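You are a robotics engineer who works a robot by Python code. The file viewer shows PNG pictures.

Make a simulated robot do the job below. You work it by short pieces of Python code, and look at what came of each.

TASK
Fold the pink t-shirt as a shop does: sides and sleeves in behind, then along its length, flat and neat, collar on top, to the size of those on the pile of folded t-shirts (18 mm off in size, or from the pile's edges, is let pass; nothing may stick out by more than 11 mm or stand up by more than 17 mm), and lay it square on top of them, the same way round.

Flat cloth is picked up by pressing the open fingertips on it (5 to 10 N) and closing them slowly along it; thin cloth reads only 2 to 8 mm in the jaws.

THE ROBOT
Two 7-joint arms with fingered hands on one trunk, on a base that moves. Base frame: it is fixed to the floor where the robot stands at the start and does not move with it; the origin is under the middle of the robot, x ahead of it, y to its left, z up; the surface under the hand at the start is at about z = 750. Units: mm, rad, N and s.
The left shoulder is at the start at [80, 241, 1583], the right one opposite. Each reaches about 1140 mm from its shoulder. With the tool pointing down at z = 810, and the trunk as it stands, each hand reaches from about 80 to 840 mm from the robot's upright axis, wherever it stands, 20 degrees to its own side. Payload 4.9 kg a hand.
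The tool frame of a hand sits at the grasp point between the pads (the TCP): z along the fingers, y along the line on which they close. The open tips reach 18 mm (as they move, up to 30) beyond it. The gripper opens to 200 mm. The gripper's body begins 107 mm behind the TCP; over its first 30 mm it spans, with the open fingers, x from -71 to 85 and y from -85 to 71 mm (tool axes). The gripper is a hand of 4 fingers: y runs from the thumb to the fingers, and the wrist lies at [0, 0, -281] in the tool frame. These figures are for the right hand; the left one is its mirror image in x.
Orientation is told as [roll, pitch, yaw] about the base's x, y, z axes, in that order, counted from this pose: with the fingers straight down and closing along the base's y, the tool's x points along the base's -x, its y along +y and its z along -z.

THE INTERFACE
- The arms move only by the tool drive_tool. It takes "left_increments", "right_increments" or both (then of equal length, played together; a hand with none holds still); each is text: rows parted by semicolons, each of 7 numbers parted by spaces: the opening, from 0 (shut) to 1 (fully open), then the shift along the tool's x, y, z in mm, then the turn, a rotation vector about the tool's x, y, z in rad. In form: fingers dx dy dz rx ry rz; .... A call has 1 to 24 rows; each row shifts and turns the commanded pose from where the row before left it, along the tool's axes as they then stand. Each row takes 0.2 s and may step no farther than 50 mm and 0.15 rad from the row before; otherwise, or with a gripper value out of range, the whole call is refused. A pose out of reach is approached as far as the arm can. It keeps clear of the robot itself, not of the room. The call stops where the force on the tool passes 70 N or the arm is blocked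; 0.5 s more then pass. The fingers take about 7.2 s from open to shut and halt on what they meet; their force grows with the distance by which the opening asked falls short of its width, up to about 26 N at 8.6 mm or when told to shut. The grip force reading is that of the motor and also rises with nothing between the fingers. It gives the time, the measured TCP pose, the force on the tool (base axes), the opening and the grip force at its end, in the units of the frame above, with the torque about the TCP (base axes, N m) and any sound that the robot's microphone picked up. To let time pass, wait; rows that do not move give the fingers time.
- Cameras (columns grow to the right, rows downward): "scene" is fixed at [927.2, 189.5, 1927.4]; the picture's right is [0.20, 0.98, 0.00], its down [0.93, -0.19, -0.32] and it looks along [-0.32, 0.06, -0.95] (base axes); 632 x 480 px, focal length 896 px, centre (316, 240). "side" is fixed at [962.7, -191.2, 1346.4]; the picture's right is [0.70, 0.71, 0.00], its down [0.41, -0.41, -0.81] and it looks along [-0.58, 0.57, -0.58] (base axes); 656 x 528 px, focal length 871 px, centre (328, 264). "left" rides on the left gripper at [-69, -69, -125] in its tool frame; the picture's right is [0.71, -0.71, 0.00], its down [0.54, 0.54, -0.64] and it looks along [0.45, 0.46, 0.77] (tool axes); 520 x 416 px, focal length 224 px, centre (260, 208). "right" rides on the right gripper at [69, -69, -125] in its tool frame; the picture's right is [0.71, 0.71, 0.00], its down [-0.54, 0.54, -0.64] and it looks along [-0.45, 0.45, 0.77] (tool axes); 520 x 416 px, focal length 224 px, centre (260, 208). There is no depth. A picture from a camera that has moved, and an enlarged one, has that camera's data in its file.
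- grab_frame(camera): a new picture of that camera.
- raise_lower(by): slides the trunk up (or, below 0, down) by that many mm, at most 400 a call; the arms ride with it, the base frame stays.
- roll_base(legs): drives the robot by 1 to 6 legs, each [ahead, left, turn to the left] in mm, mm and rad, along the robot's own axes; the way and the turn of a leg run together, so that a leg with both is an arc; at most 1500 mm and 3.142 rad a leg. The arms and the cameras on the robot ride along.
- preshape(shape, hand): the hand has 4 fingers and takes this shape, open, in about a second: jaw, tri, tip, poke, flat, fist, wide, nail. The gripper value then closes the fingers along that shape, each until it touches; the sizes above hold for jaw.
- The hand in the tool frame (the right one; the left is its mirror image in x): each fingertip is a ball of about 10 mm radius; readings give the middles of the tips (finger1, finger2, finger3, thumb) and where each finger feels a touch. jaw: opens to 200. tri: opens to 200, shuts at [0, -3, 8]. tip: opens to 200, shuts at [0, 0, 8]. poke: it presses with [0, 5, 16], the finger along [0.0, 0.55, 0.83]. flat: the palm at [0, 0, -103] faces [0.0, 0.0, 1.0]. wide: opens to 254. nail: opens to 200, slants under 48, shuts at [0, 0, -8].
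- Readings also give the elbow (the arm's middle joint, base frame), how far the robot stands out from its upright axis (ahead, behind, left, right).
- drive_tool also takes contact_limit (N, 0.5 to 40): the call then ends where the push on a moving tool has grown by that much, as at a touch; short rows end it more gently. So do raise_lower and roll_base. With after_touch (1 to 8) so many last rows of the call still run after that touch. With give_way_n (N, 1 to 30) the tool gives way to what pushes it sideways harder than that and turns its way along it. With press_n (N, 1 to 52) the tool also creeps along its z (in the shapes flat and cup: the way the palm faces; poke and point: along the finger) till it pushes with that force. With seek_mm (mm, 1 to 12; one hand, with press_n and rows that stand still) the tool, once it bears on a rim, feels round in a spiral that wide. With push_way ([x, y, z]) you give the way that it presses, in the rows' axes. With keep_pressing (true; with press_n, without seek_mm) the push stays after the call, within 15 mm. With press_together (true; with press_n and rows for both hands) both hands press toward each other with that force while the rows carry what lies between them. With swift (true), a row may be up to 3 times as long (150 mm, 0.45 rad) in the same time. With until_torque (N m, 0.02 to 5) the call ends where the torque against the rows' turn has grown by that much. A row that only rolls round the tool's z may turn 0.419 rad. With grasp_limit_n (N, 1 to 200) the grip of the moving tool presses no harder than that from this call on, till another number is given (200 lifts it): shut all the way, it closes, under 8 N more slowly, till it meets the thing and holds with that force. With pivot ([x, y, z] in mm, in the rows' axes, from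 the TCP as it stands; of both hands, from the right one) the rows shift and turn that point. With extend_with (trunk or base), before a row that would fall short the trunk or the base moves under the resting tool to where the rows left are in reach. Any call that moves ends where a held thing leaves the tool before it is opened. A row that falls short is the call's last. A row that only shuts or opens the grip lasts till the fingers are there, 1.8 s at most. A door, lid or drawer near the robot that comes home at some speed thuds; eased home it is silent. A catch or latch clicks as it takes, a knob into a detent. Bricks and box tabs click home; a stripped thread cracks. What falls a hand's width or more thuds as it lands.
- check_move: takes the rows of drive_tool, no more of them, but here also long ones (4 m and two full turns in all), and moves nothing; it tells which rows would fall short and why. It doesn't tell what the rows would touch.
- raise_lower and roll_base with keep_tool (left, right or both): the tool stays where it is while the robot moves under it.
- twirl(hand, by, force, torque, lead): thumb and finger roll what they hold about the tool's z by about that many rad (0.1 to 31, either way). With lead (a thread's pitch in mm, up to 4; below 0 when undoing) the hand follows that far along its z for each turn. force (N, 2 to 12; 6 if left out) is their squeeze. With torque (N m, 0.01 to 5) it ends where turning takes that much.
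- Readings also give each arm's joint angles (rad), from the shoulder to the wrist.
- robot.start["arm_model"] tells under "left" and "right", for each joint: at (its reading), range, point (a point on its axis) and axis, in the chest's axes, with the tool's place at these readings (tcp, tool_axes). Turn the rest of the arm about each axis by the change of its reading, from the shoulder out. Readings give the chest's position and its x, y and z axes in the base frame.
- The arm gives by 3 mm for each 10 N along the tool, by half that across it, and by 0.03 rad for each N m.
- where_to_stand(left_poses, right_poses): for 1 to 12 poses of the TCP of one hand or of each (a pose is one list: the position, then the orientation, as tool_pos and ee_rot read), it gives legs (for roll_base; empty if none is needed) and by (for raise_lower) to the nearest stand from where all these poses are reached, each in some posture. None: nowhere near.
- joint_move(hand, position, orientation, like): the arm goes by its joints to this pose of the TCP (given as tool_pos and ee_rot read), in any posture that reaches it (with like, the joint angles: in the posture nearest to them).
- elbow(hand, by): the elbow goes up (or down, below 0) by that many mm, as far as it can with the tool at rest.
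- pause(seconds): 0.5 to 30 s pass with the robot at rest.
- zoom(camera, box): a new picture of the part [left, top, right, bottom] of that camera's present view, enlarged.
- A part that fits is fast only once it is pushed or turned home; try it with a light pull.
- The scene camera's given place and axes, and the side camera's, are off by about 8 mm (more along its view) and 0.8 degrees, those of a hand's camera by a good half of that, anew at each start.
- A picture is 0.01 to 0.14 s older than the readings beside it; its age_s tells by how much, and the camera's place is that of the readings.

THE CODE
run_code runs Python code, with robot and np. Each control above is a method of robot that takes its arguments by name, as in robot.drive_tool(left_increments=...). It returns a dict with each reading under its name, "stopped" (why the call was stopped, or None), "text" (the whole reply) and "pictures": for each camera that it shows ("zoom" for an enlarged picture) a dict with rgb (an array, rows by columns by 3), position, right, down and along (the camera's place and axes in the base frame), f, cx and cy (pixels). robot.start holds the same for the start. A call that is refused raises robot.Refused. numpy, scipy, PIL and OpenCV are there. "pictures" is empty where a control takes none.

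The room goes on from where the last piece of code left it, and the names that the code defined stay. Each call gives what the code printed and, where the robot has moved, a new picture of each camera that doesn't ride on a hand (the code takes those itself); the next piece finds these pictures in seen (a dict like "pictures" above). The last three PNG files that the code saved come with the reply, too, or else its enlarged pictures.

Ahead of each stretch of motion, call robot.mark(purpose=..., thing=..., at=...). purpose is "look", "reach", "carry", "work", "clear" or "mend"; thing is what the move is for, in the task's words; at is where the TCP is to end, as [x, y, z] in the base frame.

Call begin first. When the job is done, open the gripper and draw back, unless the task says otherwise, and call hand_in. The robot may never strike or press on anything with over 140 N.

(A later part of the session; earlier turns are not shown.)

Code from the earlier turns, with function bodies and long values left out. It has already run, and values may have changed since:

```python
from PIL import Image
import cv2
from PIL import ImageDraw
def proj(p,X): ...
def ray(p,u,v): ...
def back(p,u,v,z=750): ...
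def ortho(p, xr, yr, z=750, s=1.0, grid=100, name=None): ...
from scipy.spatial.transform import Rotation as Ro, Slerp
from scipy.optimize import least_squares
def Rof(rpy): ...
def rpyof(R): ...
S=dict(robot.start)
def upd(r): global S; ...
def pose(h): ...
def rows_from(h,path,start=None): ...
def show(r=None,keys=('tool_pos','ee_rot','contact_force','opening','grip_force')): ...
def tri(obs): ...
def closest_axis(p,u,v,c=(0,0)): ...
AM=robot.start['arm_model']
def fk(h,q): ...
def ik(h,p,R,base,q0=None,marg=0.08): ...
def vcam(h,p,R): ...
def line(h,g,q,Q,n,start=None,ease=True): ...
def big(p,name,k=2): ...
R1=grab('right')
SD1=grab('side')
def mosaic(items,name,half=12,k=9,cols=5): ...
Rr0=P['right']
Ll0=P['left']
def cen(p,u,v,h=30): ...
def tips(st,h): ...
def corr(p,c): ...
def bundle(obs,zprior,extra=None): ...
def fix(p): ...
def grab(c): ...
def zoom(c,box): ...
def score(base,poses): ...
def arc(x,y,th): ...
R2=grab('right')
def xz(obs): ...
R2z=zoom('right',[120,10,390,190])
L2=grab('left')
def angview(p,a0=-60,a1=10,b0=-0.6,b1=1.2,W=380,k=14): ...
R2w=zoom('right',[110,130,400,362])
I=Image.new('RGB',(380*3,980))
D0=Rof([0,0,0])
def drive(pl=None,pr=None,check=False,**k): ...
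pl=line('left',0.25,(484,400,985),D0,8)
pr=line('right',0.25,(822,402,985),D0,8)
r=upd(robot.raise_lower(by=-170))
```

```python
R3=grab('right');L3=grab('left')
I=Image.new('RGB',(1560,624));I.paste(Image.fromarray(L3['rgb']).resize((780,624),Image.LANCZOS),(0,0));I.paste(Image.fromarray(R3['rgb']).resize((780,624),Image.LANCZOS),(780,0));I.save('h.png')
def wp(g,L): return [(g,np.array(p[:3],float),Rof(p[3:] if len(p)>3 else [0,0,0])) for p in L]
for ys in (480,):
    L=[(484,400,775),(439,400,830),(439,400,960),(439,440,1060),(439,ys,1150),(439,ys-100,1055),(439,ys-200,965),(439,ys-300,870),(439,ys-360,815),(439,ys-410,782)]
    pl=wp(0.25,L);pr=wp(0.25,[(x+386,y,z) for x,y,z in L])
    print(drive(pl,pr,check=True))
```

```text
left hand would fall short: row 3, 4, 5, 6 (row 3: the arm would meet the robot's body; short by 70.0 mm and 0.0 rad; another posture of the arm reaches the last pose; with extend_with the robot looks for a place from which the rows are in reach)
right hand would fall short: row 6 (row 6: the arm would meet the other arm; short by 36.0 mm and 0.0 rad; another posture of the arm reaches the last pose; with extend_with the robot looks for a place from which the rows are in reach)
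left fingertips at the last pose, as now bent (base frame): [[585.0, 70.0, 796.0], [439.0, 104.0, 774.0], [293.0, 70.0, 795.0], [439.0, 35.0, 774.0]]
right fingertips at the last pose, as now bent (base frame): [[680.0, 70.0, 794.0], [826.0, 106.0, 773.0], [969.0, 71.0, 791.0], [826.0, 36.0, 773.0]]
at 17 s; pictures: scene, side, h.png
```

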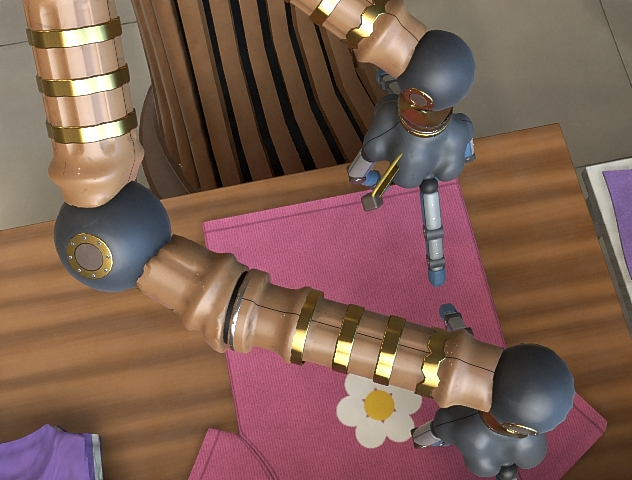

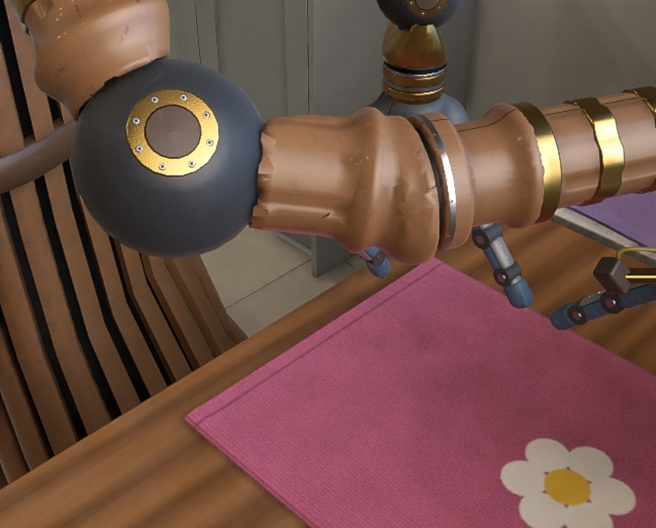

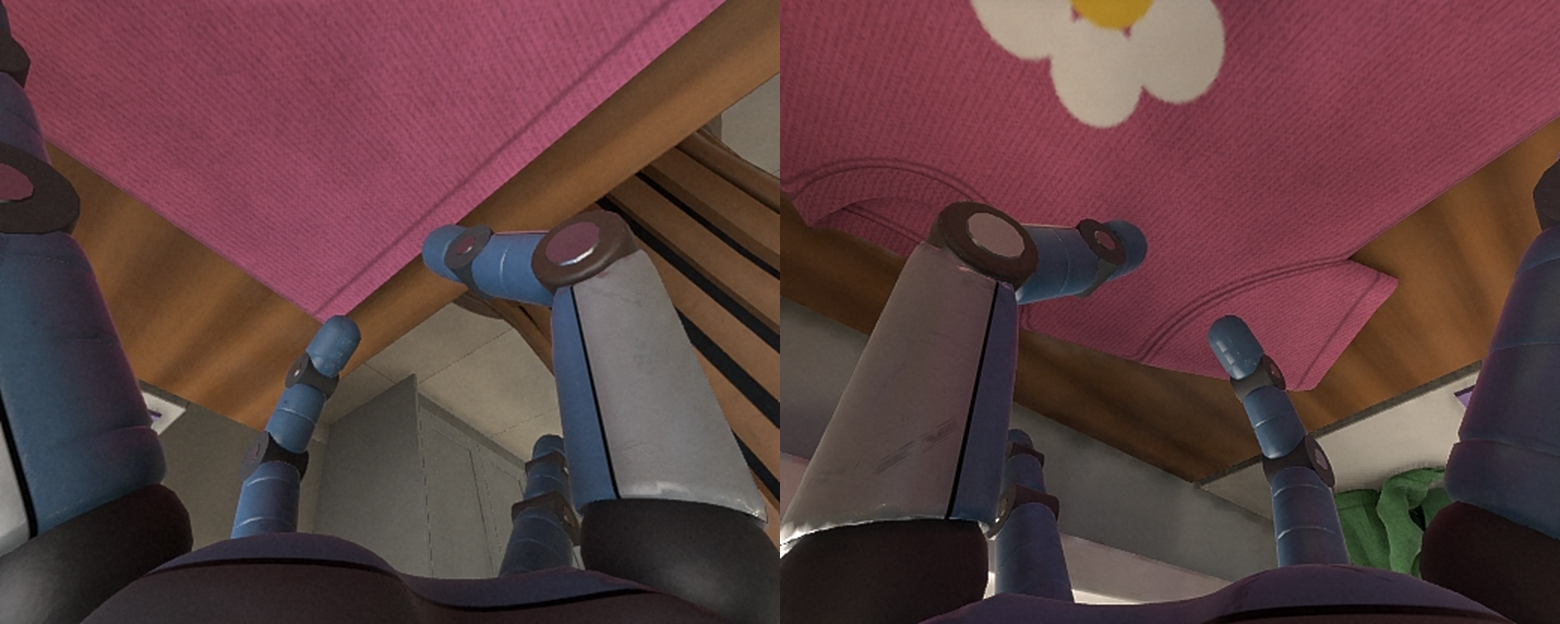

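```python
def virt(path,b):
    b0=np.array(S['robot x, y, heading']);cz=S['chest position'][2]
    Rz=Ro.from_euler('z',b0[2]-b[2]).as_matrix()
    return [(g,Rz@(p-[b[0],b[1],b[3]])+[b0[0],b0[1],cz],Rz@Q) for g,p,Q in path]
ys=490
L=[(484,400,775),(439,400,830),(439,400,960),(439,445,1060),(439,ys,1145),(439,ys-100,1055),(439,ys-200,965),(439,ys-300,870),(439,ys-410,782)]
pl=wp(0.25,L);pr=wp(0.25,[(x+386,y,z) for x,y,z in L])
for b in [(30,290,0.38,1413),(30,200,0.38,1413),(30,200,0.2,1413),(30,290,0.38,1500),(0,250,0.45,1450)]:
    t=drive(virt(pl,b),virt(pr,b),check=True);print(b,[x[:170] for x in t.split('\n') if 'fingertips' not in x])
b=(107.9,292.7,0.379,1413);q=np.array([0.637, 0.801, -1.368, 1.438, 0.777, -1.621, -0.49])
def world(h,q,b):
    a,B,pts=fk(h,q);Rb=Ro.from_euler('z',b[2]).as_matrix();return [(Rb@(x+[9,0,0])+[b[0],b[1],b[3]]).round(0) for x in (pts[1],pts[3],pts[5])]
for p in L:
    q,e=ik('left',p,D0,b,q);print(p,round(e),q.round(2),world('left',q,b))
```

```text
(30, 290, 0.38, 1413) ['left hand would fall short: row 7, 8, 9 (row 7: the arm would meet the other arm; short by 77.0 mm and 0.0 rad; the last pose is in reach with the trunk moved by 50.0 mm;']
(30, 200, 0.38, 1413) ["left hand would fall short: row 8, 9 (row 8: the arm would meet the robot's body; short by 126.0 mm and 0.0 rad; another posture of the arm reaches the last pose; with ex"]
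(30, 200, 0.2, 1413) ['right hand would fall short: row 1, 2 (row 1: the arm is stretched; short by 48.0 mm and 0.035 rad; another posture of the arm reaches the last pose; with extend_with the']
(30, 290, 0.38, 1500) ["left hand would fall short: row 7, 8, 9 (row 7: the arm would meet the robot's body; short by 111.0 mm and 0.0 rad; another posture of the arm reaches the last pose; with", 'right hand would fall short: row 9 (row 9: the arm would meet the other arm; short by 126.0 mm and 0.0 rad; another posture of the arm reaches the last pose; with extend_']
(0, 250, 0.45, 1450) ["left hand would fall short: row 7, 8, 9 (row 7: the arm would meet the robot's body; short by 22.0 mm and 0.0 rad; another posture of the arm reaches the last pose; with "]
(484, 400, 775) 0 [ 0.77 -0.35 -1.23  1.96 -0.34 -1.83  1.54] [array([  96.,  547., 1413.]), array([ 75., 403., 989.]), array([ 484.,  400., 1056.])]
(439, 400, 830) 0 [ 0.66 -0.45 -1.13  2.16 -0.43 -1.93  1.47] [array([  96.,  547., 1413.]), array([  39.,  376., 1002.]), array([ 439.,  400., 1111.])]
(439, 400, 960) 0 [ 1.06 -0.87 -1.38  2.34 -0.93 -1.93  0.98] [array([  96.,  547., 1413.]), array([  92.,  207., 1120.]), array([ 439.,  400., 1241.])]
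(439, 445, 1060) 7 [ 1.26 -1.07 -1.55  2.47 -1.23 -1.93  0.67] [array([  96.,  547., 1413.]), array([ 165.,  159., 1199.]), array([ 436.,  441., 1337.])]
(439, 490, 1145) 53 [ 1.36 -1.07 -1.75  2.49 -1.42 -1.93  0.56] [array([  96.,  547., 1413.]), array([ 205.,  164., 1206.]), array([ 439.,  449., 1395.])]
(439, 390, 1055) 4 [ 1.15 -1.07 -1.57  2.41 -1.22 -1.93  0.83] [array([  96.,  547., 1413.]), array([ 122.,  153., 1199.]), array([ 437.,  388., 1334.])]
(439, 290, 965) 0 [ 0.97 -1.07 -1.41  2.21 -1.07 -1.75  1.16] [array([  96.,  547., 1413.]), array([  49.,  159., 1193.]), array([ 439.,  290., 1246.])]
(439, 190, 870) 0 [ 0.9  -1.06 -1.32  1.92 -1.   -1.54  1.43] [array([  96.,  547., 1413.]), array([  26.,  167., 1184.]), array([ 439.,  190., 1151.])]
(439, 80, 782) 0 [ 0.96 -1.03 -1.34  1.53 -1.02 -1.35  1.71] [array([  96.,  547., 1413.]), array([  49.,  171., 1173.]), array([ 439.,   80., 1063.])]
at 17 s; pictures: scene, side
```

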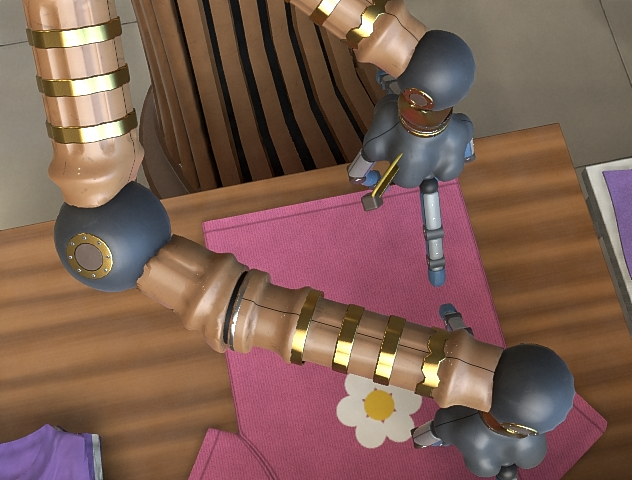

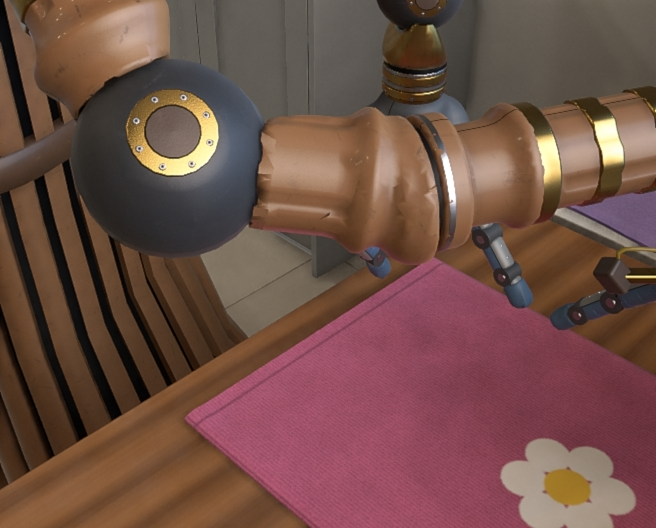

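```python
def swivel(h,q,b):
    a,B,pts=fk(h,q);s,e,w=pts[1],pts[3],pts[5];n=(w-s)/np.linalg.norm(w-s)
    dn=np.array([0,0,-1.]);dn-=n*(dn@n);dn/=np.linalg.norm(dn);lf=np.cross(dn,n);lf*=np.sign(np.cross([0,0,1.],n)@lf)
    v=e-s;return np.arctan2(v@lf,v@dn)
def iks(h,p,R,base,sw,q0,marg=0.05,wsw=30):
    bx,by,th,cz=base;Rb=Ro.from_euler('z',th).as_matrix()
    pc=Rb.T@(np.array(p,float)-np.array([bx,by,cz]))-np.array([9,0,0]);Rc=Rb.T@R
    rg=np.array(AM[h]['range']);lo=rg[:,0]+marg;hi=rg[:,1]-marg;lo[3]=0.3
    q0=np.clip(np.array(q0,float),lo+1e-3,hi-1e-3)
    def f(q):
        a,B,_=fk(h,q);return np.r_[a-pc,300*Ro.from_matrix(B.T@Rc).as_rotvec(),wsw*(swivel(h,q,base)-sw),0.2*(q-q0)]
    s=least_squares(f,q0,bounds=(lo,hi),max_nfev=80);return s.x,np.linalg.norm(s.fun[:6])
q=np.array(S['left_joint angles']);print(swivel('left',q,b))
for sw in np.arange(-1.0,2.0,0.25):
    q,e=iks('left',(483,400,816),D0,b,sw,q);print(round(sw,2),round(swivel('left',q,b),2),round(e),q.round(2),world('left',q,b)[1])
```

```text
-1.666780657353883
-1.0 -1.52 4 [-1.82  1.18  2.11  2.03 -0.97 -1.32  0.78] [ 185.  149. 1225.]
-0.75 -1.51 6 [-1.82  1.17  2.11  2.03 -0.96 -1.34  0.79] [ 185.  151. 1221.]
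-0.5 -1.49 8 [-1.82  1.16  2.1   2.03 -0.96 -1.35  0.79] [ 185.  153. 1216.]
-0.25 -1.48 10 [-1.82  1.15  2.09  2.02 -0.96 -1.37  0.8 ] [ 185.  155. 1212.]
0.0 -1.46 11 [-1.82  1.14  2.08  2.02 -0.95 -1.38  0.81] [ 185.  158. 1207.]
0.25 -1.44 14 [-1.82  1.13  2.07  2.02 -0.95 -1.4   0.81] [ 185.  160. 1203.]
0.5 -1.42 16 [-1.82  1.11  2.06  2.01 -0.94 -1.42  0.82] [ 185.  163. 1198.]
0.75 -1.4 18 [-1.82  1.1   2.05  2.01 -0.94 -1.44  0.82] [ 185.  166. 1192.]
1.0 -1.38 20 [-1.82  1.08  2.04  2.   -0.93 -1.46  0.83] [ 184.  169. 1187.]
1.25 -1.36 22 [-1.82  1.07  2.03  2.   -0.92 -1.48  0.84] [ 184.  173. 1181.]
1.5 -1.33 25 [-1.82  1.05  2.01  1.99 -0.92 -1.5   0.85] [ 184.  177. 1174.]
1.75 -1.31 28 [-1.82  1.03  2.    1.99 -0.91 -1.52  0.86] [ 183.  182. 1167.]
at 17 s; pictures: none, as the robot has not moved
```

```python
rng=np.random.default_rng(0)
def allsol(h,p,R,b,sws,n=6):
    rg=np.array(AM[h]['range']);out=[]
    for sw in sws:
        found=[]
        for i in range(n):
            q,e=iks(h,p,R,b,sw,rng.uniform(rg[:,0],rg[:,1])*0.8,wsw=200)
            if e<3 and abs(swivel(h,q,b)-sw)<0.05 and not any(np.abs(q-f).max()<0.3 for f in found): found.append(q)
        for q in found: print('  sw',sw,q.round(2),world(h,q,b)[1])
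for p in [(484,400,775),(439,490,1145),(439,80,782)]:
    print(p);allsol('left',p,D0,b,[0,0.5,1.0,1.5,2.0,2.4])
```

```text
(484, 400, 775)
  sw 0 [-0.7  -0.07 -0.04  1.96 -0.   -1.89  1.93] [106. 543. 965.]
  sw 0.5 [ 0.85  0.39 -1.91  1.96 -2.76  1.81 -0.77] [187. 683. 995.]
(439, 490, 1145)
  sw 1.5 [ 0.61  1.52 -1.51  2.51 -1.55  1.65 -0.06] [ 375.  899. 1393.]
(439, 80, 782)
  sw 0 [-1.33  0.29  0.01  1.53 -0.   -1.83  2.51] [196. 410. 998.]
  sw 0.5 [-0.56  0.48 -1.09  1.53  0.43 -1.75  2.87] [ 310.  472. 1026.]
  sw 0.5 [-0.56  0.48 -1.09  1.53 -2.71  1.75 -0.28] [ 310.  472. 1026.]
  sw 1.0 [-0.42  0.8  -1.57  1.53 -2.34  1.54  0.02] [ 416.  492. 1103.]
  sw 1.5 [-0.49  1.13 -1.91  1.53 -2.02  1.25  0.22] [ 488.  464. 1211.]
  sw 1.5 [-0.49  1.13 -1.91  1.53  1.12 -1.25 -2.92] [ 488.  464. 1211.]
  sw 2.0 [-0.66  1.42 -2.23  1.53  1.41 -0.91 -2.8 ] [ 509.  396. 1322.]
  sw 2.0 [-0.66  1.42 -2.23  1.53 -1.73  0.91  0.34] [ 509.  396. 1322.]
at 17 s; pictures: none, as the robot has not moved
```

```python
print('cabinet corner',back(fix(SD1),316,277,0),back(fix(Ll0),284,227,0),'wall corner',back(fix(SD1),458,197,0),back(fix(Ll0),229,270,0))
DL=Rof([0,0,np.pi])
q=np.array([0.4,1.0,-1.9,1.96,1.1,-1.3,-0.2])
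for p in [(484,400,890)]+L:
    q,e=iks('left',p,DL,b,1.3,q);print(p,round(e),round(swivel('left',q,b),2),q.round(2),world('left',q,b)[1])
    if p[2]==890: qlike=q.copy()
```

```text
cabinet corner [-335.53884851 1056.06066209    0.        ] [-342.16981998 1058.9129226     0.        ] wall corner [-322.26471188 1625.60492591    0.        ] [-396.64167634 1721.63904466    0.        ]
(484, 400, 890) 0 1.3 [ 0.44  1.09 -1.93  2.16  0.98 -1.57 -0.14] [ 392.  804. 1194.]
(484, 400, 775) 0 1.3 [ 0.44  0.98 -2.08  1.96  0.83 -1.41 -0.21] [ 368.  787. 1149.]
(439, 400, 830) 0 1.3 [ 0.47  1.03 -2.09  2.16  0.85 -1.5  -0.09] [ 370.  805. 1168.]
(439, 400, 960) 0 1.3 [ 0.43  1.15 -1.86  2.34  1.07 -1.67 -0.  ] [ 402.  813. 1220.]
(439, 445, 1060) 0 1.3 [ 0.52  1.24 -1.65  2.46  1.3  -1.78 -0.02] [ 393.  851. 1267.]
(439, 490, 1145) 0 1.3 [ 0.6   1.33 -1.43  2.51  1.55 -1.84 -0.06] [ 375.  885. 1316.]
(439, 390, 1055) 0 1.3 [ 0.35  1.24 -1.64  2.41  1.3  -1.77  0.09] [ 437.  799. 1266.]
(439, 290, 965) 0 1.3 [ 0.11  1.16 -1.78  2.21  1.12 -1.66  0.17] [ 474.  703. 1227.]
(439, 190, 870) 0 1.3 [-0.14  1.07 -1.83  1.92  1.02 -1.52  0.19] [ 483.  600. 1192.]
(439, 80, 782) 0 1.3 [-0.45  1.   -1.78  1.53  1.   -1.37  0.15] [ 465.  481. 1165.]
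at 17 s; pictures: none, as the robot has not moved
```

```python
qa,e=ik('left',(484,430,920),D0,b,np.array(S['left_joint angles']),marg=0.05)
qb,e2=iks('left',(484,420,900),DL,b,1.3,qlike);print(qa.round(2),e,qb.round(2),e2)
Rb=Ro.from_euler('z',b[2]).as_matrix()
for t in np.linspace(0,1,11):
    q=qa+(qb-qa)*t;a,B,_=fk('left',q);a=Rb@(a+[9,0,0])+[b[0],b[1],b[3]];B=Rb@B
    print(a.round(0),B[:,2].round(2),min((a+B@np.array(x))[2] for x in S['left_fingertips']).round(0),world('left',q,b)[1])
```

```text
[-1.74  1.39  2.03  2.22 -1.14 -1.33  0.62] 0.001197273166410315 [ 0.49  1.1  -1.92  2.19  0.99 -1.58 -0.17] 1.2763600109391326e-05
[484. 430. 920.] [ 0.  0. -1.] 912.0 [ 224.  128. 1316.]
[ 688.  527. 1099.] [ 0.5   0.05 -0.87] 1038.0 [ 318.  168. 1319.]
[ 785.  623. 1341.] [ 0.84  0.18 -0.51] 1224.0 [ 395.  224. 1322.]
[ 784.  654. 1584.] [ 0.97  0.24 -0.08] 1451.0 [ 454.  292. 1323.]
[ 736.  589. 1764.] [0.95 0.13 0.27] 1658.0 [ 496.  365. 1319.]
[ 697.  451. 1829.] [ 0.91 -0.11  0.4 ] 1785.0 [ 521.  443. 1310.]
[ 696.  303. 1761.] [ 0.89 -0.37  0.27] 1727.0 [ 529.  524. 1295.]
[ 719.  211. 1579.] [ 0.87 -0.49 -0.07] 1497.0 [ 519.  605. 1275.]
[ 718.  214. 1332.] [ 0.75 -0.43 -0.51] 1242.0 [ 491.  684. 1250.]
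[ 646.  299. 1085.] [ 0.45 -0.23 -0.86] 1031.0 [ 444.  758. 1224.]
[484. 420. 900.] [ 0. -0. -1.] 892.0 [ 379.  821. 1198.]
at 17 s; pictures: none, as the robot has not moved
```

```python
robot.mark(purpose='reach',thing='pink t-shirt, hem at the left fold line',at=[484,400,880])
drive(pl=line('left',0.25,(500,480,905),D0,4));show()
try:
    r=upd(robot.joint_move(hand='left',position=[484,410,885],orientation=[0,0,3.1415],like=[float(x) for x in qlike]));print(r['text'])
except robot.Refused as e: print('refused',e)
```

```text
t 18.3 stopped None base [107.9, 292.7, 0.379] chest [111.7, 290.7, 1413.1]
left tool_pos=[499.6, 480.3, 904.3] ee_rot=[0.0, -0.005, 0.002] contact_force=[-0.8, 0.3, -0.9] opening=50.5 grip_force=0.1
right tool_pos=[822.2, 402.1, 815.6] ee_rot=[-0.002, -0.002, -0.003] contact_force=[-0.8, -0.8, -2.0] opening=50.0 grip_force=0.0
time: 29.3
left_tool_pos: [483.8, 410.3, 885.0]
left_ee_rot: [0.0, -0.002, -3.14]
left_contact_force: [0.8, -0.2, 0.2]
left_ft_torque: [0.15, 0.38, 0.1]
left_opening: 50.5
left_grip_force: 0.1
left_shape: tip
left_fingertips: [[-146.3, 0.1, -12.7], [-0.2, 34.5, 7.7], [145.7, 0.4, -13.6], [-0.5, -35.0, 8.4]]
left_joint angles: [0.473, 1.075, -1.929, 2.161, 0.965, -1.581, -0.171]
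left_elbow: [375.0, 810.0, 1187.0]
right_tool_pos: [822.0, 402.8, 815.2]
right_ee_rot: [-0.002, -0.002, -0.003]
right_contact_force: [0.2, 0.3, -0.8]
right_ft_torque: [-0.09, -0.13, 0.03]
right_opening: 50.0
right_grip_force: 0.1
right_shape: tip
right_fingertips: [[145.8, 0.2, -12.3], [-0.1, 34.8, 7.5], [-143.4, 0.3, -10.2], [-0.5, -35.4, 8.1]]
right_joint angles: [0.641, 0.799, -1.37, 1.442, 0.775, -1.621, -0.49]
right_elbow: [595.0, 52.0, 1107.0]
trunk travel left (down, up): [-431.0, 409.0]
robot x, y, heading: [107.9, 292.7, 0.379]
stands out: [860.0, 300.0, 450.0, 500.0]
chest position: [112.1, 293.0, 1413.0]
chest axes: [[0.9292, 0.3696, -0.0045], [-0.3696, 0.9292, 0.0005], [0.0044, 0.0012, 1.0]]
at 29 s; pictures: scene, side
```

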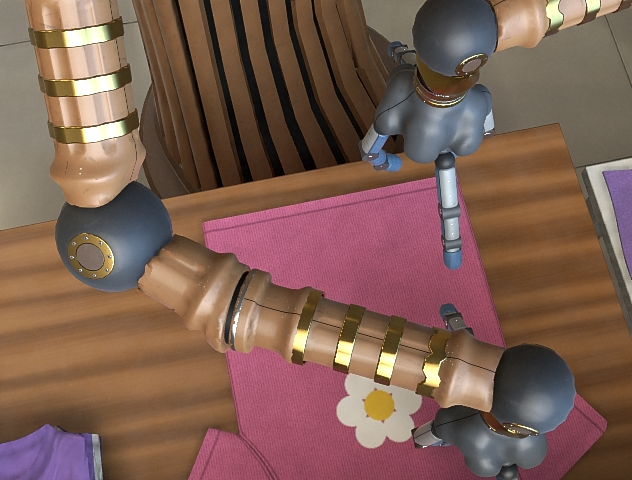

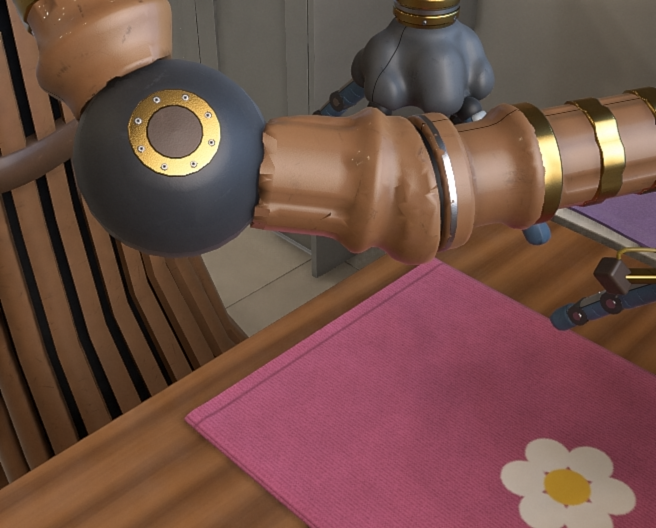

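```python
def wl(g,L): return [(g,np.array(p[:3],float),Rof(p[3:] if len(p)>3 else [0,0,0])@Ro.from_euler('z',np.pi).as_matrix()) for p in L]
def brief(t): return [x[:260] for x in t.split('\n') if 'fingertips' not in x]
for ys in (490,560,620):
    L=[(484,400,775),(439,400,830),(439,400,960),(439,(400+ys)/2,1060),(439,ys,1145),(439,ys-100,1055),(439,ys-200,965),(439,ys-300,870),(439,ys-360,815),(439,ys-410,782)]
    pl=wl(0.25,L);pr=wp(0.25,[(x+386,y,z) for x,y,z in L])
    print(ys,brief(drive(pl,pr,check=True)))
```

```text
490 ['every row is in reach']
560 ['every row is in reach']
620 ['every row is in reach']
at 29 s; pictures: scene, side
```

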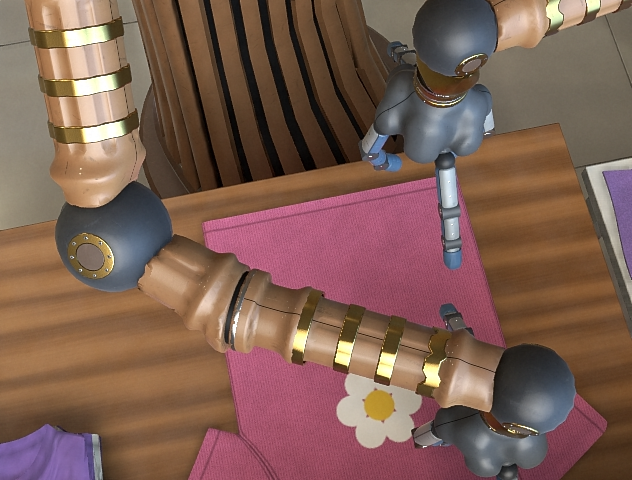

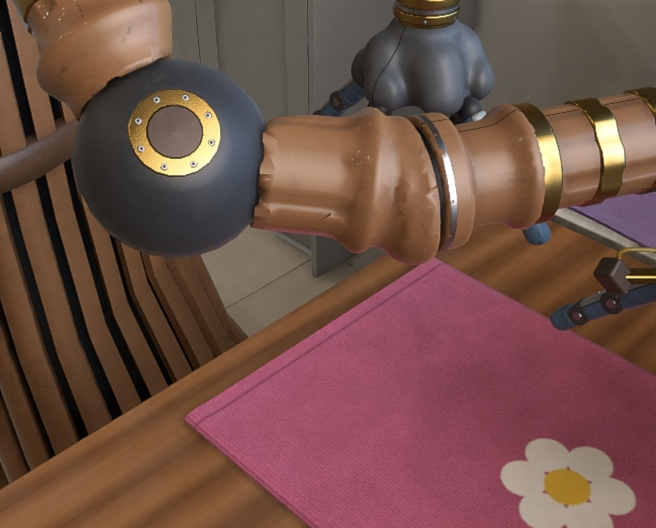

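```python
robot.mark(purpose='reach',thing='pink t-shirt, left fold line at hem and shoulder',at=[870,402,775])
pl=line('left',0.25,(483,400,785),DL,7)
pr=[(0.25,np.array(p,float),D0) for p in [(825,402,811),(831,402,804),(841,402,797),(852,402,791),(862,402,787),(868,402,785),(870,402,785)]]
drive(pl,pr);show()
def still(g,n): return '; '.join([f'{g} 0 0 0 0 0 0']*n)
r=upd(robot.drive_tool(left_increments=still(0.25,8),right_increments=still(0.25,8),press_n=7));print(r['text'])
def hands(name='h.png'):
    global LL,RR
    LL=grab('left');RR=grab('right')
    I=Image.new('RGB',(1560,624));I.paste(Image.fromarray(LL['rgb']).resize((780,624),Image.LANCZOS),(0,0));I.paste(Image.fromarray(RR['rgb']).resize((780,624),Image.LANCZOS),(780,0));I.save(name)
hands()
```

```text
t 31.2 stopped None base [107.9, 292.7, 0.379] chest [112.3, 293.1, 1412.9]
left tool_pos=[482.9, 399.8, 784.7] ee_rot=[0.0, -0.003, -3.138] contact_force=[0.2, -0.7, -1.6] opening=50.5 grip_force=0.2
right tool_pos=[869.7, 402.1, 785.0] ee_rot=[-0.002, 0.0, 0.005] contact_force=[-0.9, -0.8, -2.1] opening=50.0 grip_force=0.1
time: 33.3
left_tool_pos: [482.8, 400.5, 770.4]
left_ee_rot: [0.0, -0.002, -3.14]
left_contact_force: [0.0, -1.3, 5.4]
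left_mean force: [0.01, -0.57, 1.04]
left_ft_torque: [0.26, 0.02, 0.26]
left_opening: 50.9
left_grip_force: 0.1
left_shape: tip
left_fingertips: [[-146.3, 0.1, -12.7], [-0.2, 34.5, 7.7], [145.7, 0.4, -13.6], [-0.4, -34.0, 7.7]]
left_joint angles: [0.456, 0.97, -2.072, 1.958, 0.819, -1.417, -0.225]
left_elbow: [359.0, 785.0, 1144.0]
right_tool_pos: [870.3, 402.5, 770.4]
right_ee_rot: [-0.002, -0.002, 0.005]
right_contact_force: [-3.5, 0.6, 7.7]
right_mean force: [-2.53, 0.01, 2.78]
right_ft_torque: [-0.31, -0.59, 0.22]
right_opening: 50.4
right_grip_force: 0.1
right_shape: tip
right_fingertips: [[145.8, 0.2, -12.3], [-0.4, 33.8, 8.3], [-143.4, 0.3, -10.2], [-0.5, -35.4, 8.1]]
right_joint angles: [0.536, 0.829, -1.319, 1.182, 0.794, -1.482, -0.614]
right_elbow: [608.0, 84.0, 1119.0]
left joints allow a turn about the tool's z of: [3.316, -4.014]
right joints allow a turn about the tool's z of: [4.014, -2.443]
trunk travel left (down, up): [-431.0, 409.0]
robot x, y, heading: [107.8, 292.7, 0.379]
stands out: [900.0, 300.0, 440.0, 470.0]
chest position: [110.8, 292.8, 1413.1]
chest axes: [[0.9292, 0.3696, -0.0036], [-0.3696, 0.9292, 0.0003], [0.0034, 0.001, 1.0]]
at 33 s; pictures: scene, side, h.png
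```

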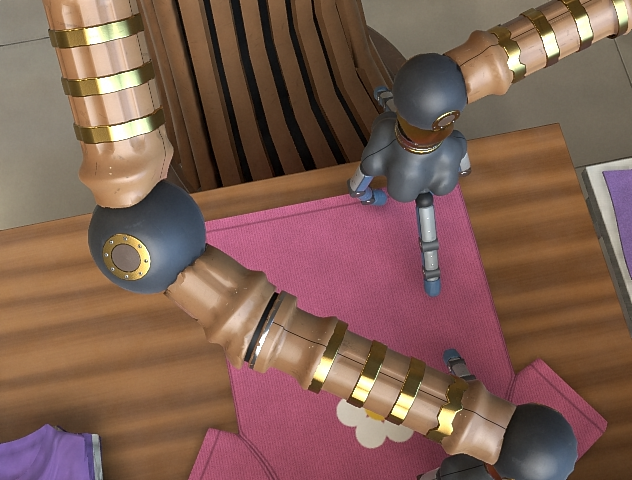

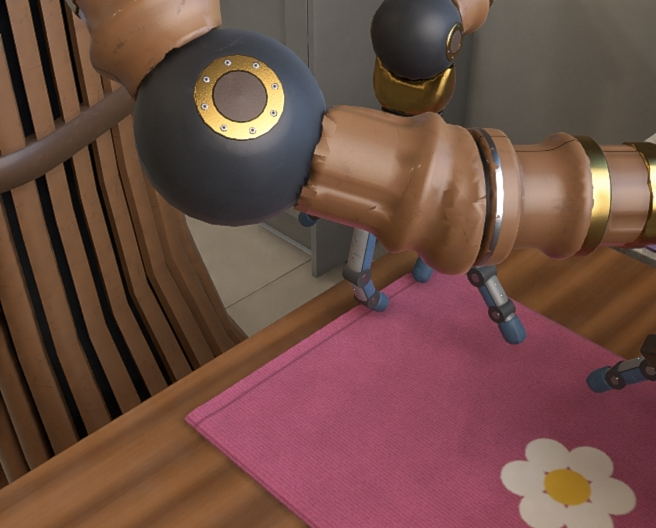

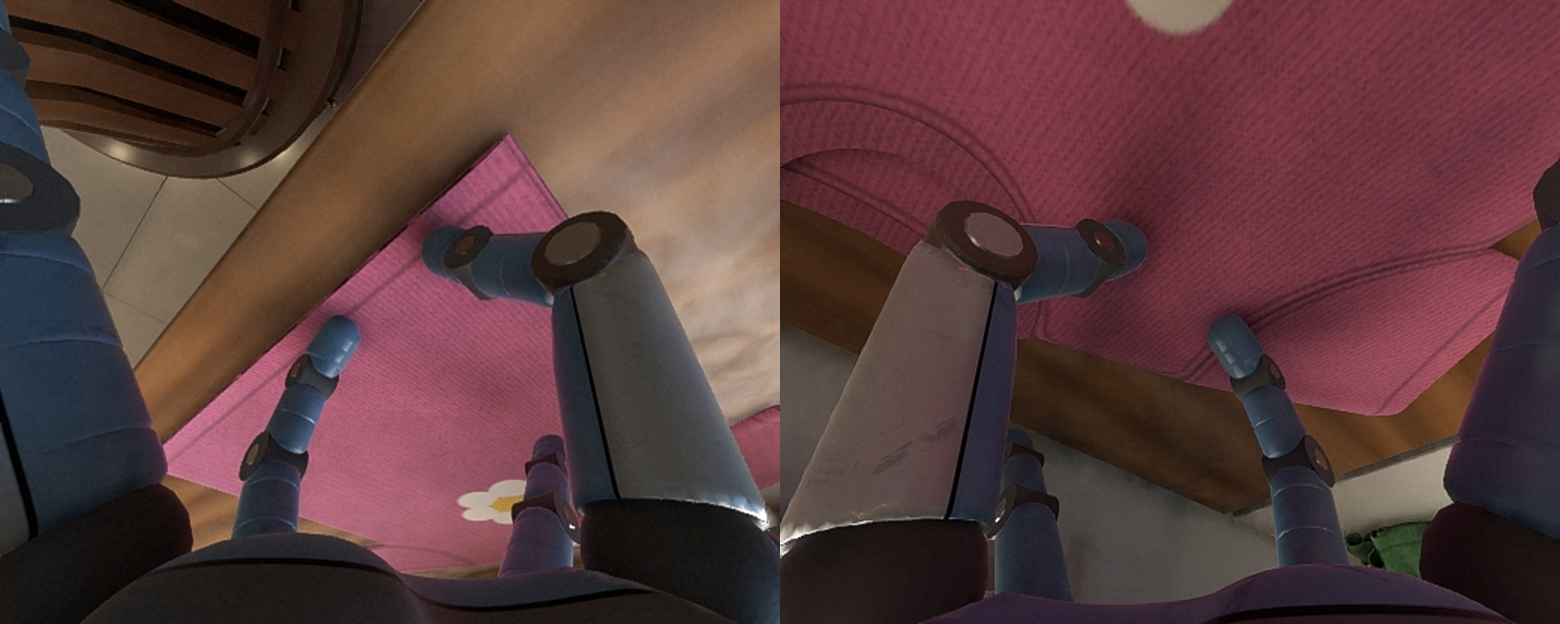

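```python
L4,R4=LL,RR
def closing(g0,n,extra=3): return '; '.join([f'{max(0,g0*(1-(i+1)/n)):.4f} 0 0 0 0 0 0' for i in range(n+extra)])
robot.mark(purpose='work',thing='pink t-shirt, pinch up the left fold line',at=[870,402,770])
r=upd(robot.drive_tool(left_increments=closing(0.25,13),right_increments=closing(0.25,13),press_n=7));show()
print(S['left_fingertips'],S['right_fingertips']);print([l for l in r['text'].split('\n') if 'touch' in l or 'feel' in l])
hands()
a=zoom('left',[170,100,370,260]);c=zoom('right',[150,100,350,260])
I=Image.new('RGB',(1560,624));I.paste(Image.fromarray(a['rgb']).resize((780,624),Image.LANCZOS),(0,0));I.paste(Image.fromarray(c['rgb']).resize((780,624),Image.LANCZOS),(780,0));I.save('hz.png')
```

```text
t 40.3 stopped None base [107.9, 292.7, 0.379] chest [111.0, 292.9, 1413.0]
left tool_pos=[482.8, 400.5, 765.8] ee_rot=[0.0, 0.004, -3.138] contact_force=[-0.6, 0.1, 7.0] opening=18.1 grip_force=26.8
right tool_pos=[870.2, 402.5, 766.2] ee_rot=[-0.002, 0.002, 0.005] contact_force=[-1.3, -0.6, 7.1] opening=14.2 grip_force=25.8
[[-115.2, -0.1, 5.7], [-0.4, 8.8, 1.6], [117.8, 0.1, 4.8], [0.7, -9.8, 2.9]] [[117.7, 0.4, 5.6], [1.1, 5.2, 0.5], [-116.1, 0.6, 6.1], [0.0, -7.8, 3.4]]
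[]
at 40 s; pictures: scene, side, h.png, hz.png
```

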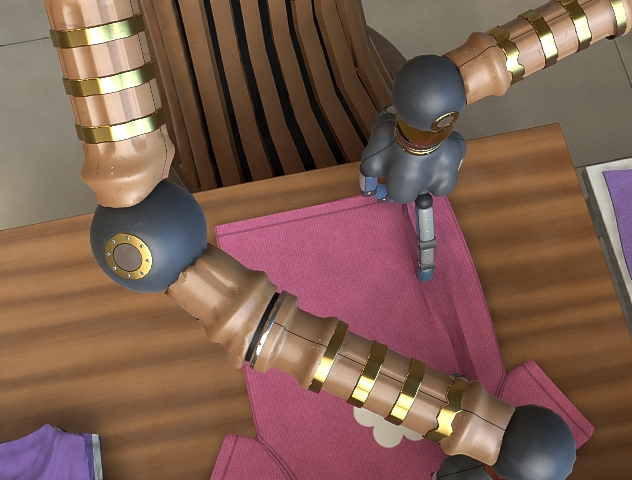

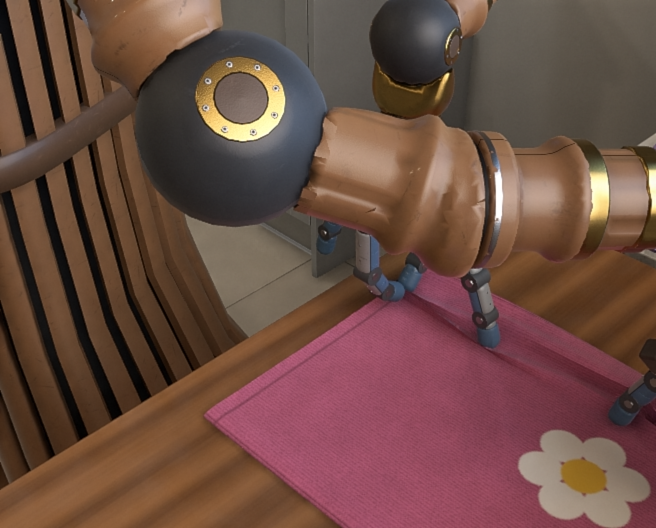

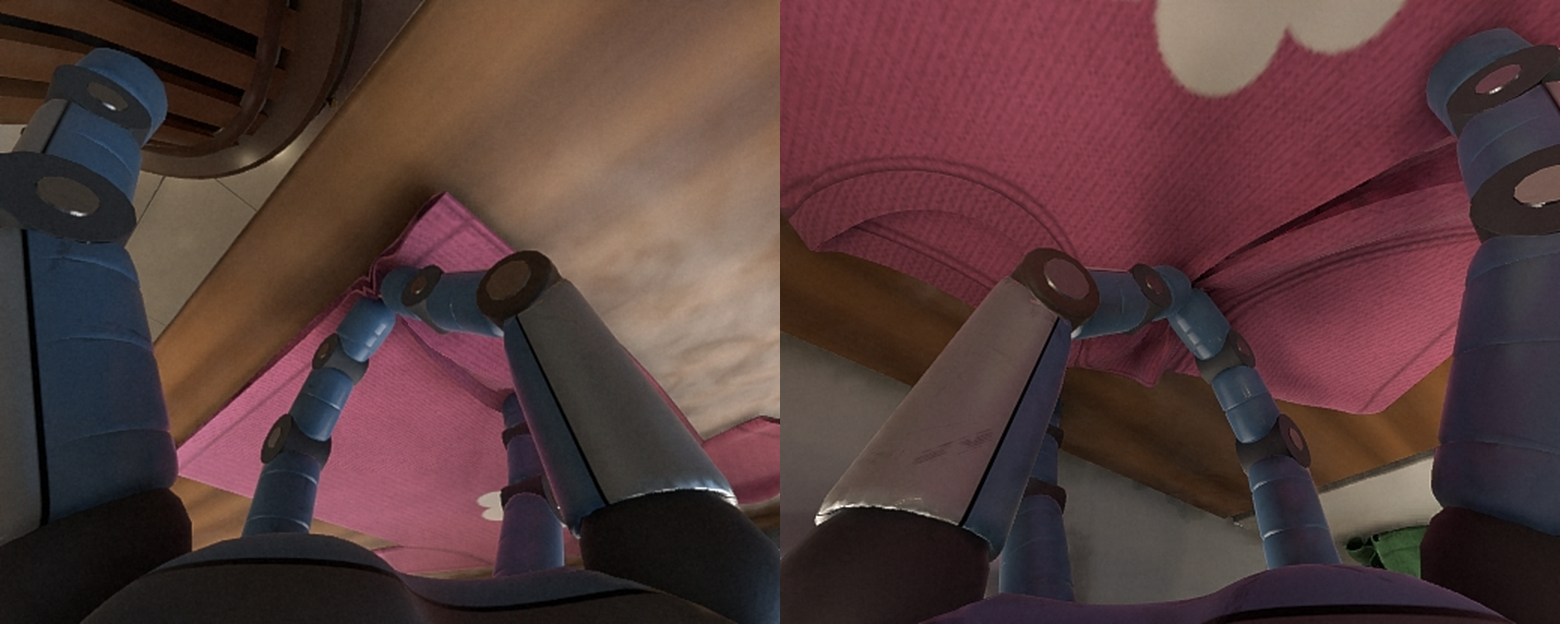

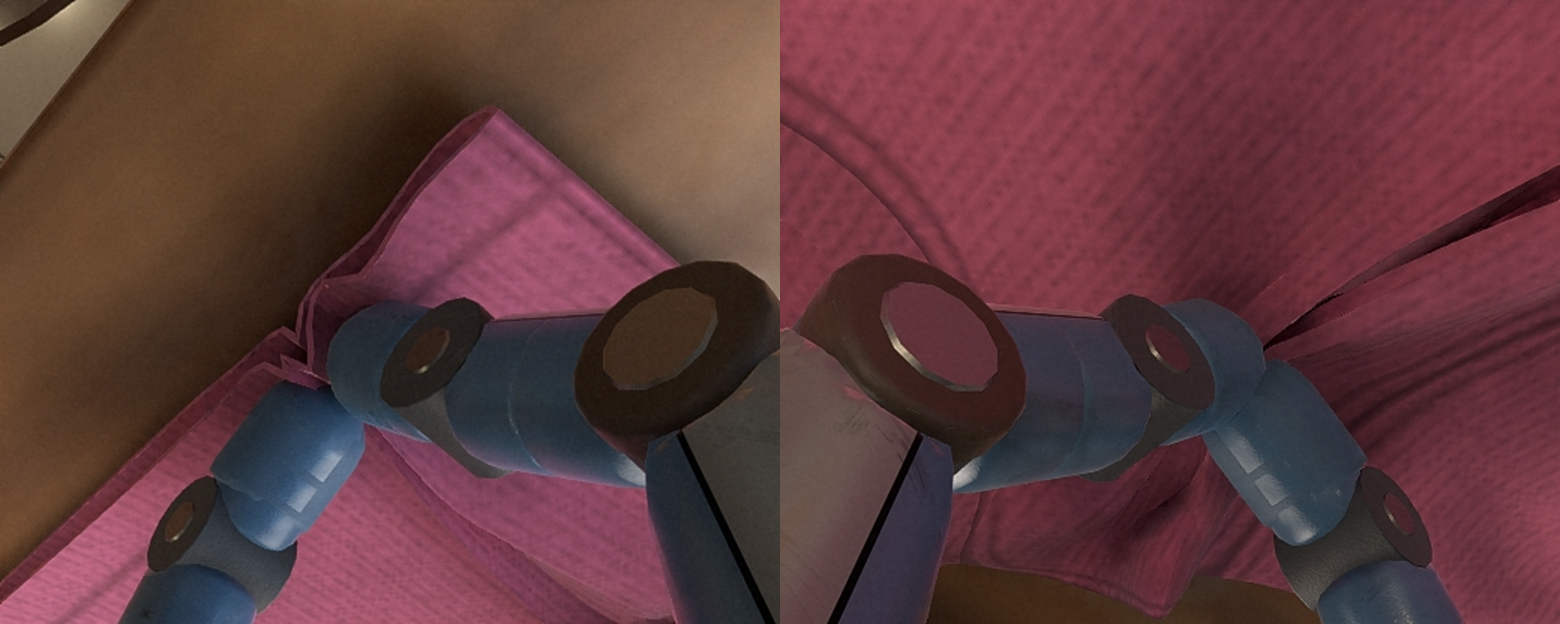

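```python
def hz(name='hz.png',bl=[170,100,370,260],br=[150,100,350,260]):
    global LZ,RZ
    LZ=zoom('left',bl);RZ=zoom('right',br)
    I=Image.new('RGB',(1560,624));I.paste(Image.fromarray(LZ['rgb']).resize((780,624),Image.LANCZOS),(0,0));I.paste(Image.fromarray(RZ['rgb']).resize((780,624),Image.LANCZOS),(780,0));I.save(name)
robot.mark(purpose='work',thing='pink t-shirt, lift by the left fold line',at=[832,402,860])
seq=[(0,772),(-2,779),(-7,788),(-14,799),(-22,812),(-30,827),(-36,843),(-39,858)]
pl=wl(0,[(482.8+dx*1.05,400.5,z) for dx,z in seq]);pr=wp(0,[(870.2+dx,402.5,z) for dx,z in seq])
drive(pl,pr);show();print(S['left_fingertips'],S['right_fingertips'])
hands();hz()
```

```text
t 42.0 stopped stopped in row 7 (right hand): the held thing left the tool; the commanded pose is now the measured one base [107.8, 292.7, 0.379] chest [111.4, 292.9, 1412.9]
left tool_pos=[449.7, 400.3, 830.0] ee_rot=[-0.002, -0.003, 3.136] contact_force=[-0.3, 1.1, -1.3] opening=17.9 grip_force=26.1
right tool_pos=[837.7, 401.6, 828.1] ee_rot=[0.007, -0.002, -0.003] contact_force=[0.4, -0.2, -1.6] opening=5.5 grip_force=0.1
[[-115.4, 0.0, 6.6], [-0.4, 9.6, 2.8], [115.4, -0.3, 6.0], [0.7, -9.8, 2.9]] [[142.2, -0.5, -9.4], [0.1, 10.0, 6.4], [-140.9, -0.4, -9.0], [0.3, -11.3, 7.2]]
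at 43 s; pictures: scene, side, h.png, hz.png
```

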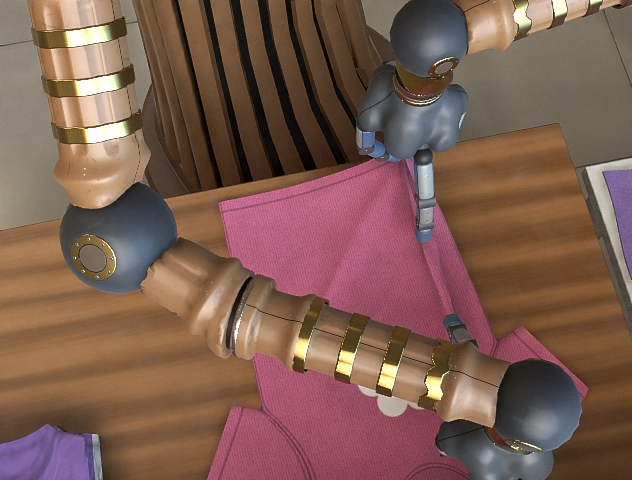

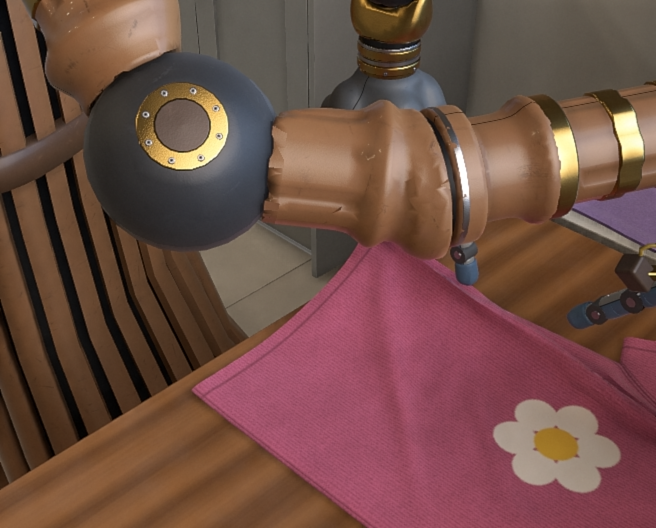

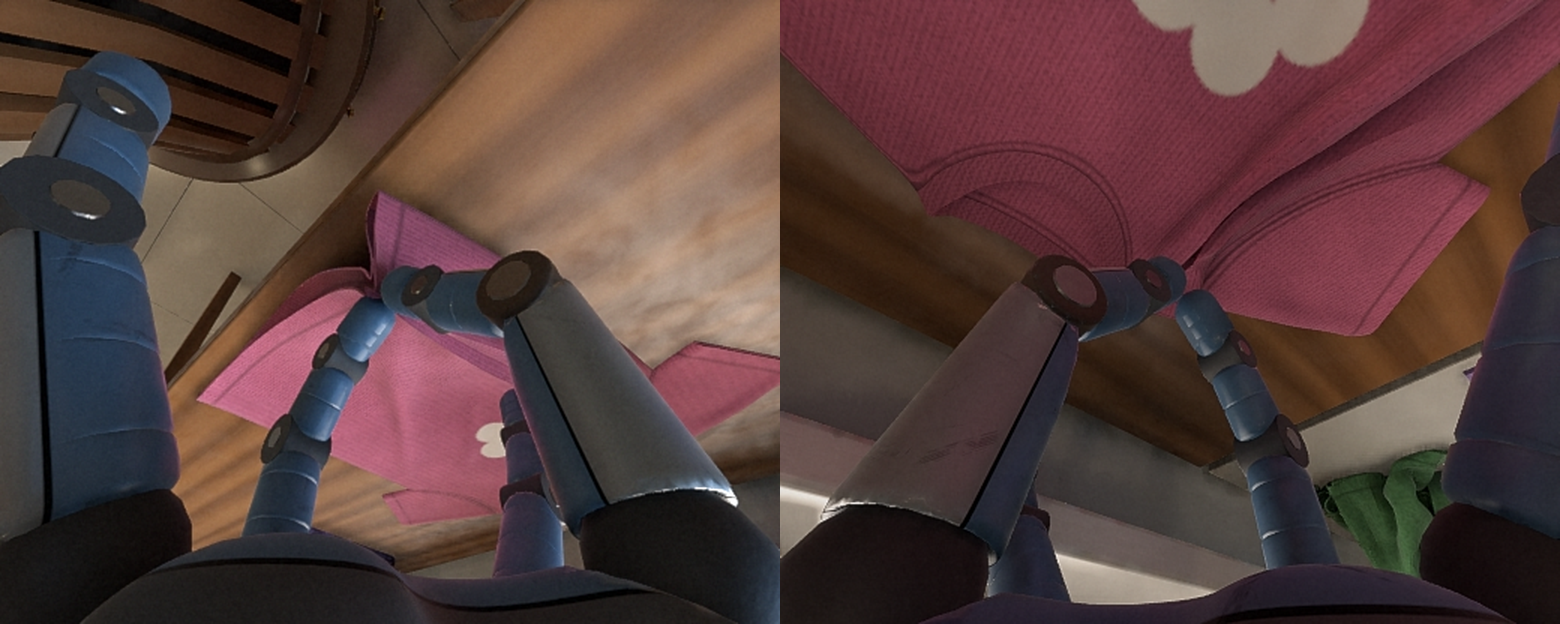

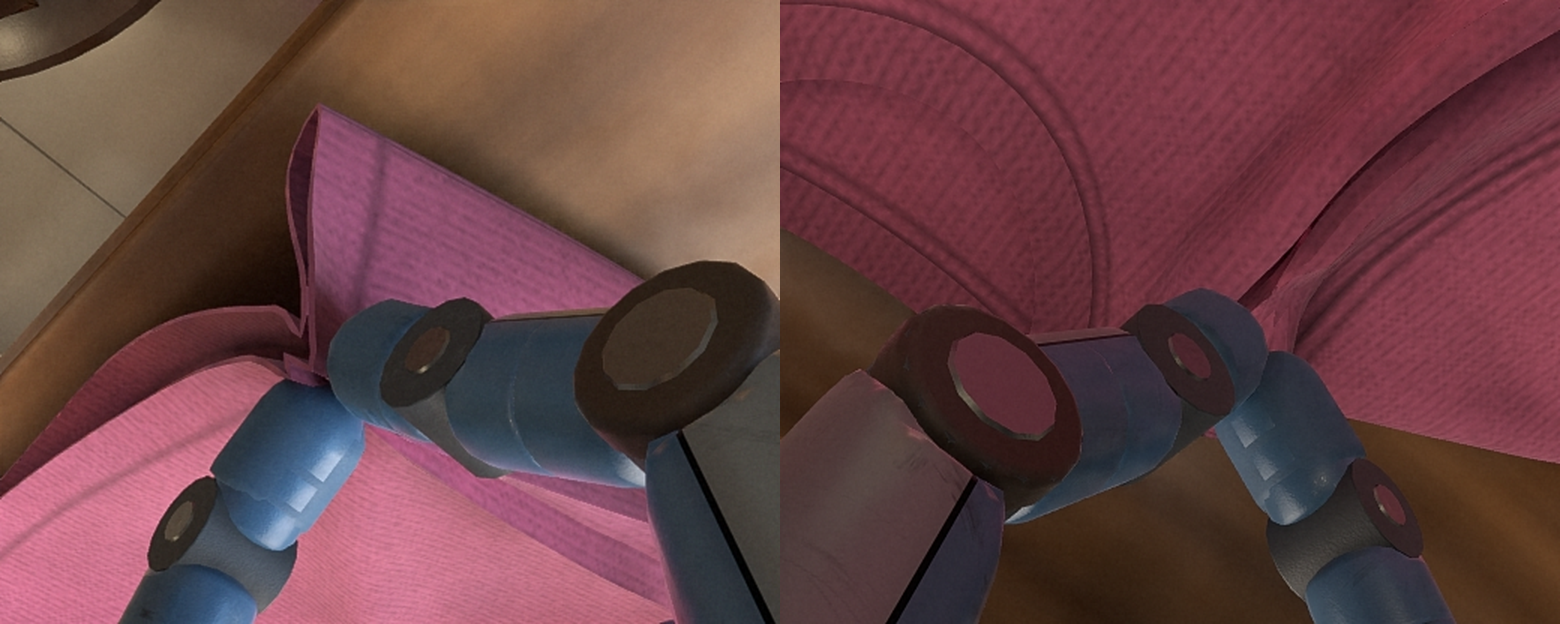

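```python
R5z=zoom('right',[60,0,500,300]);R5=RR
ortho(fix(R5z),(660,1000),(200,620),z=758,s=2.6,grid=50,name='o1.png')
ortho(fix(R4),(660,1000),(200,620),z=758,s=2.6,grid=50,name='o2.png')
```

```text
at 43 s; pictures: o1.png, o2.png
```

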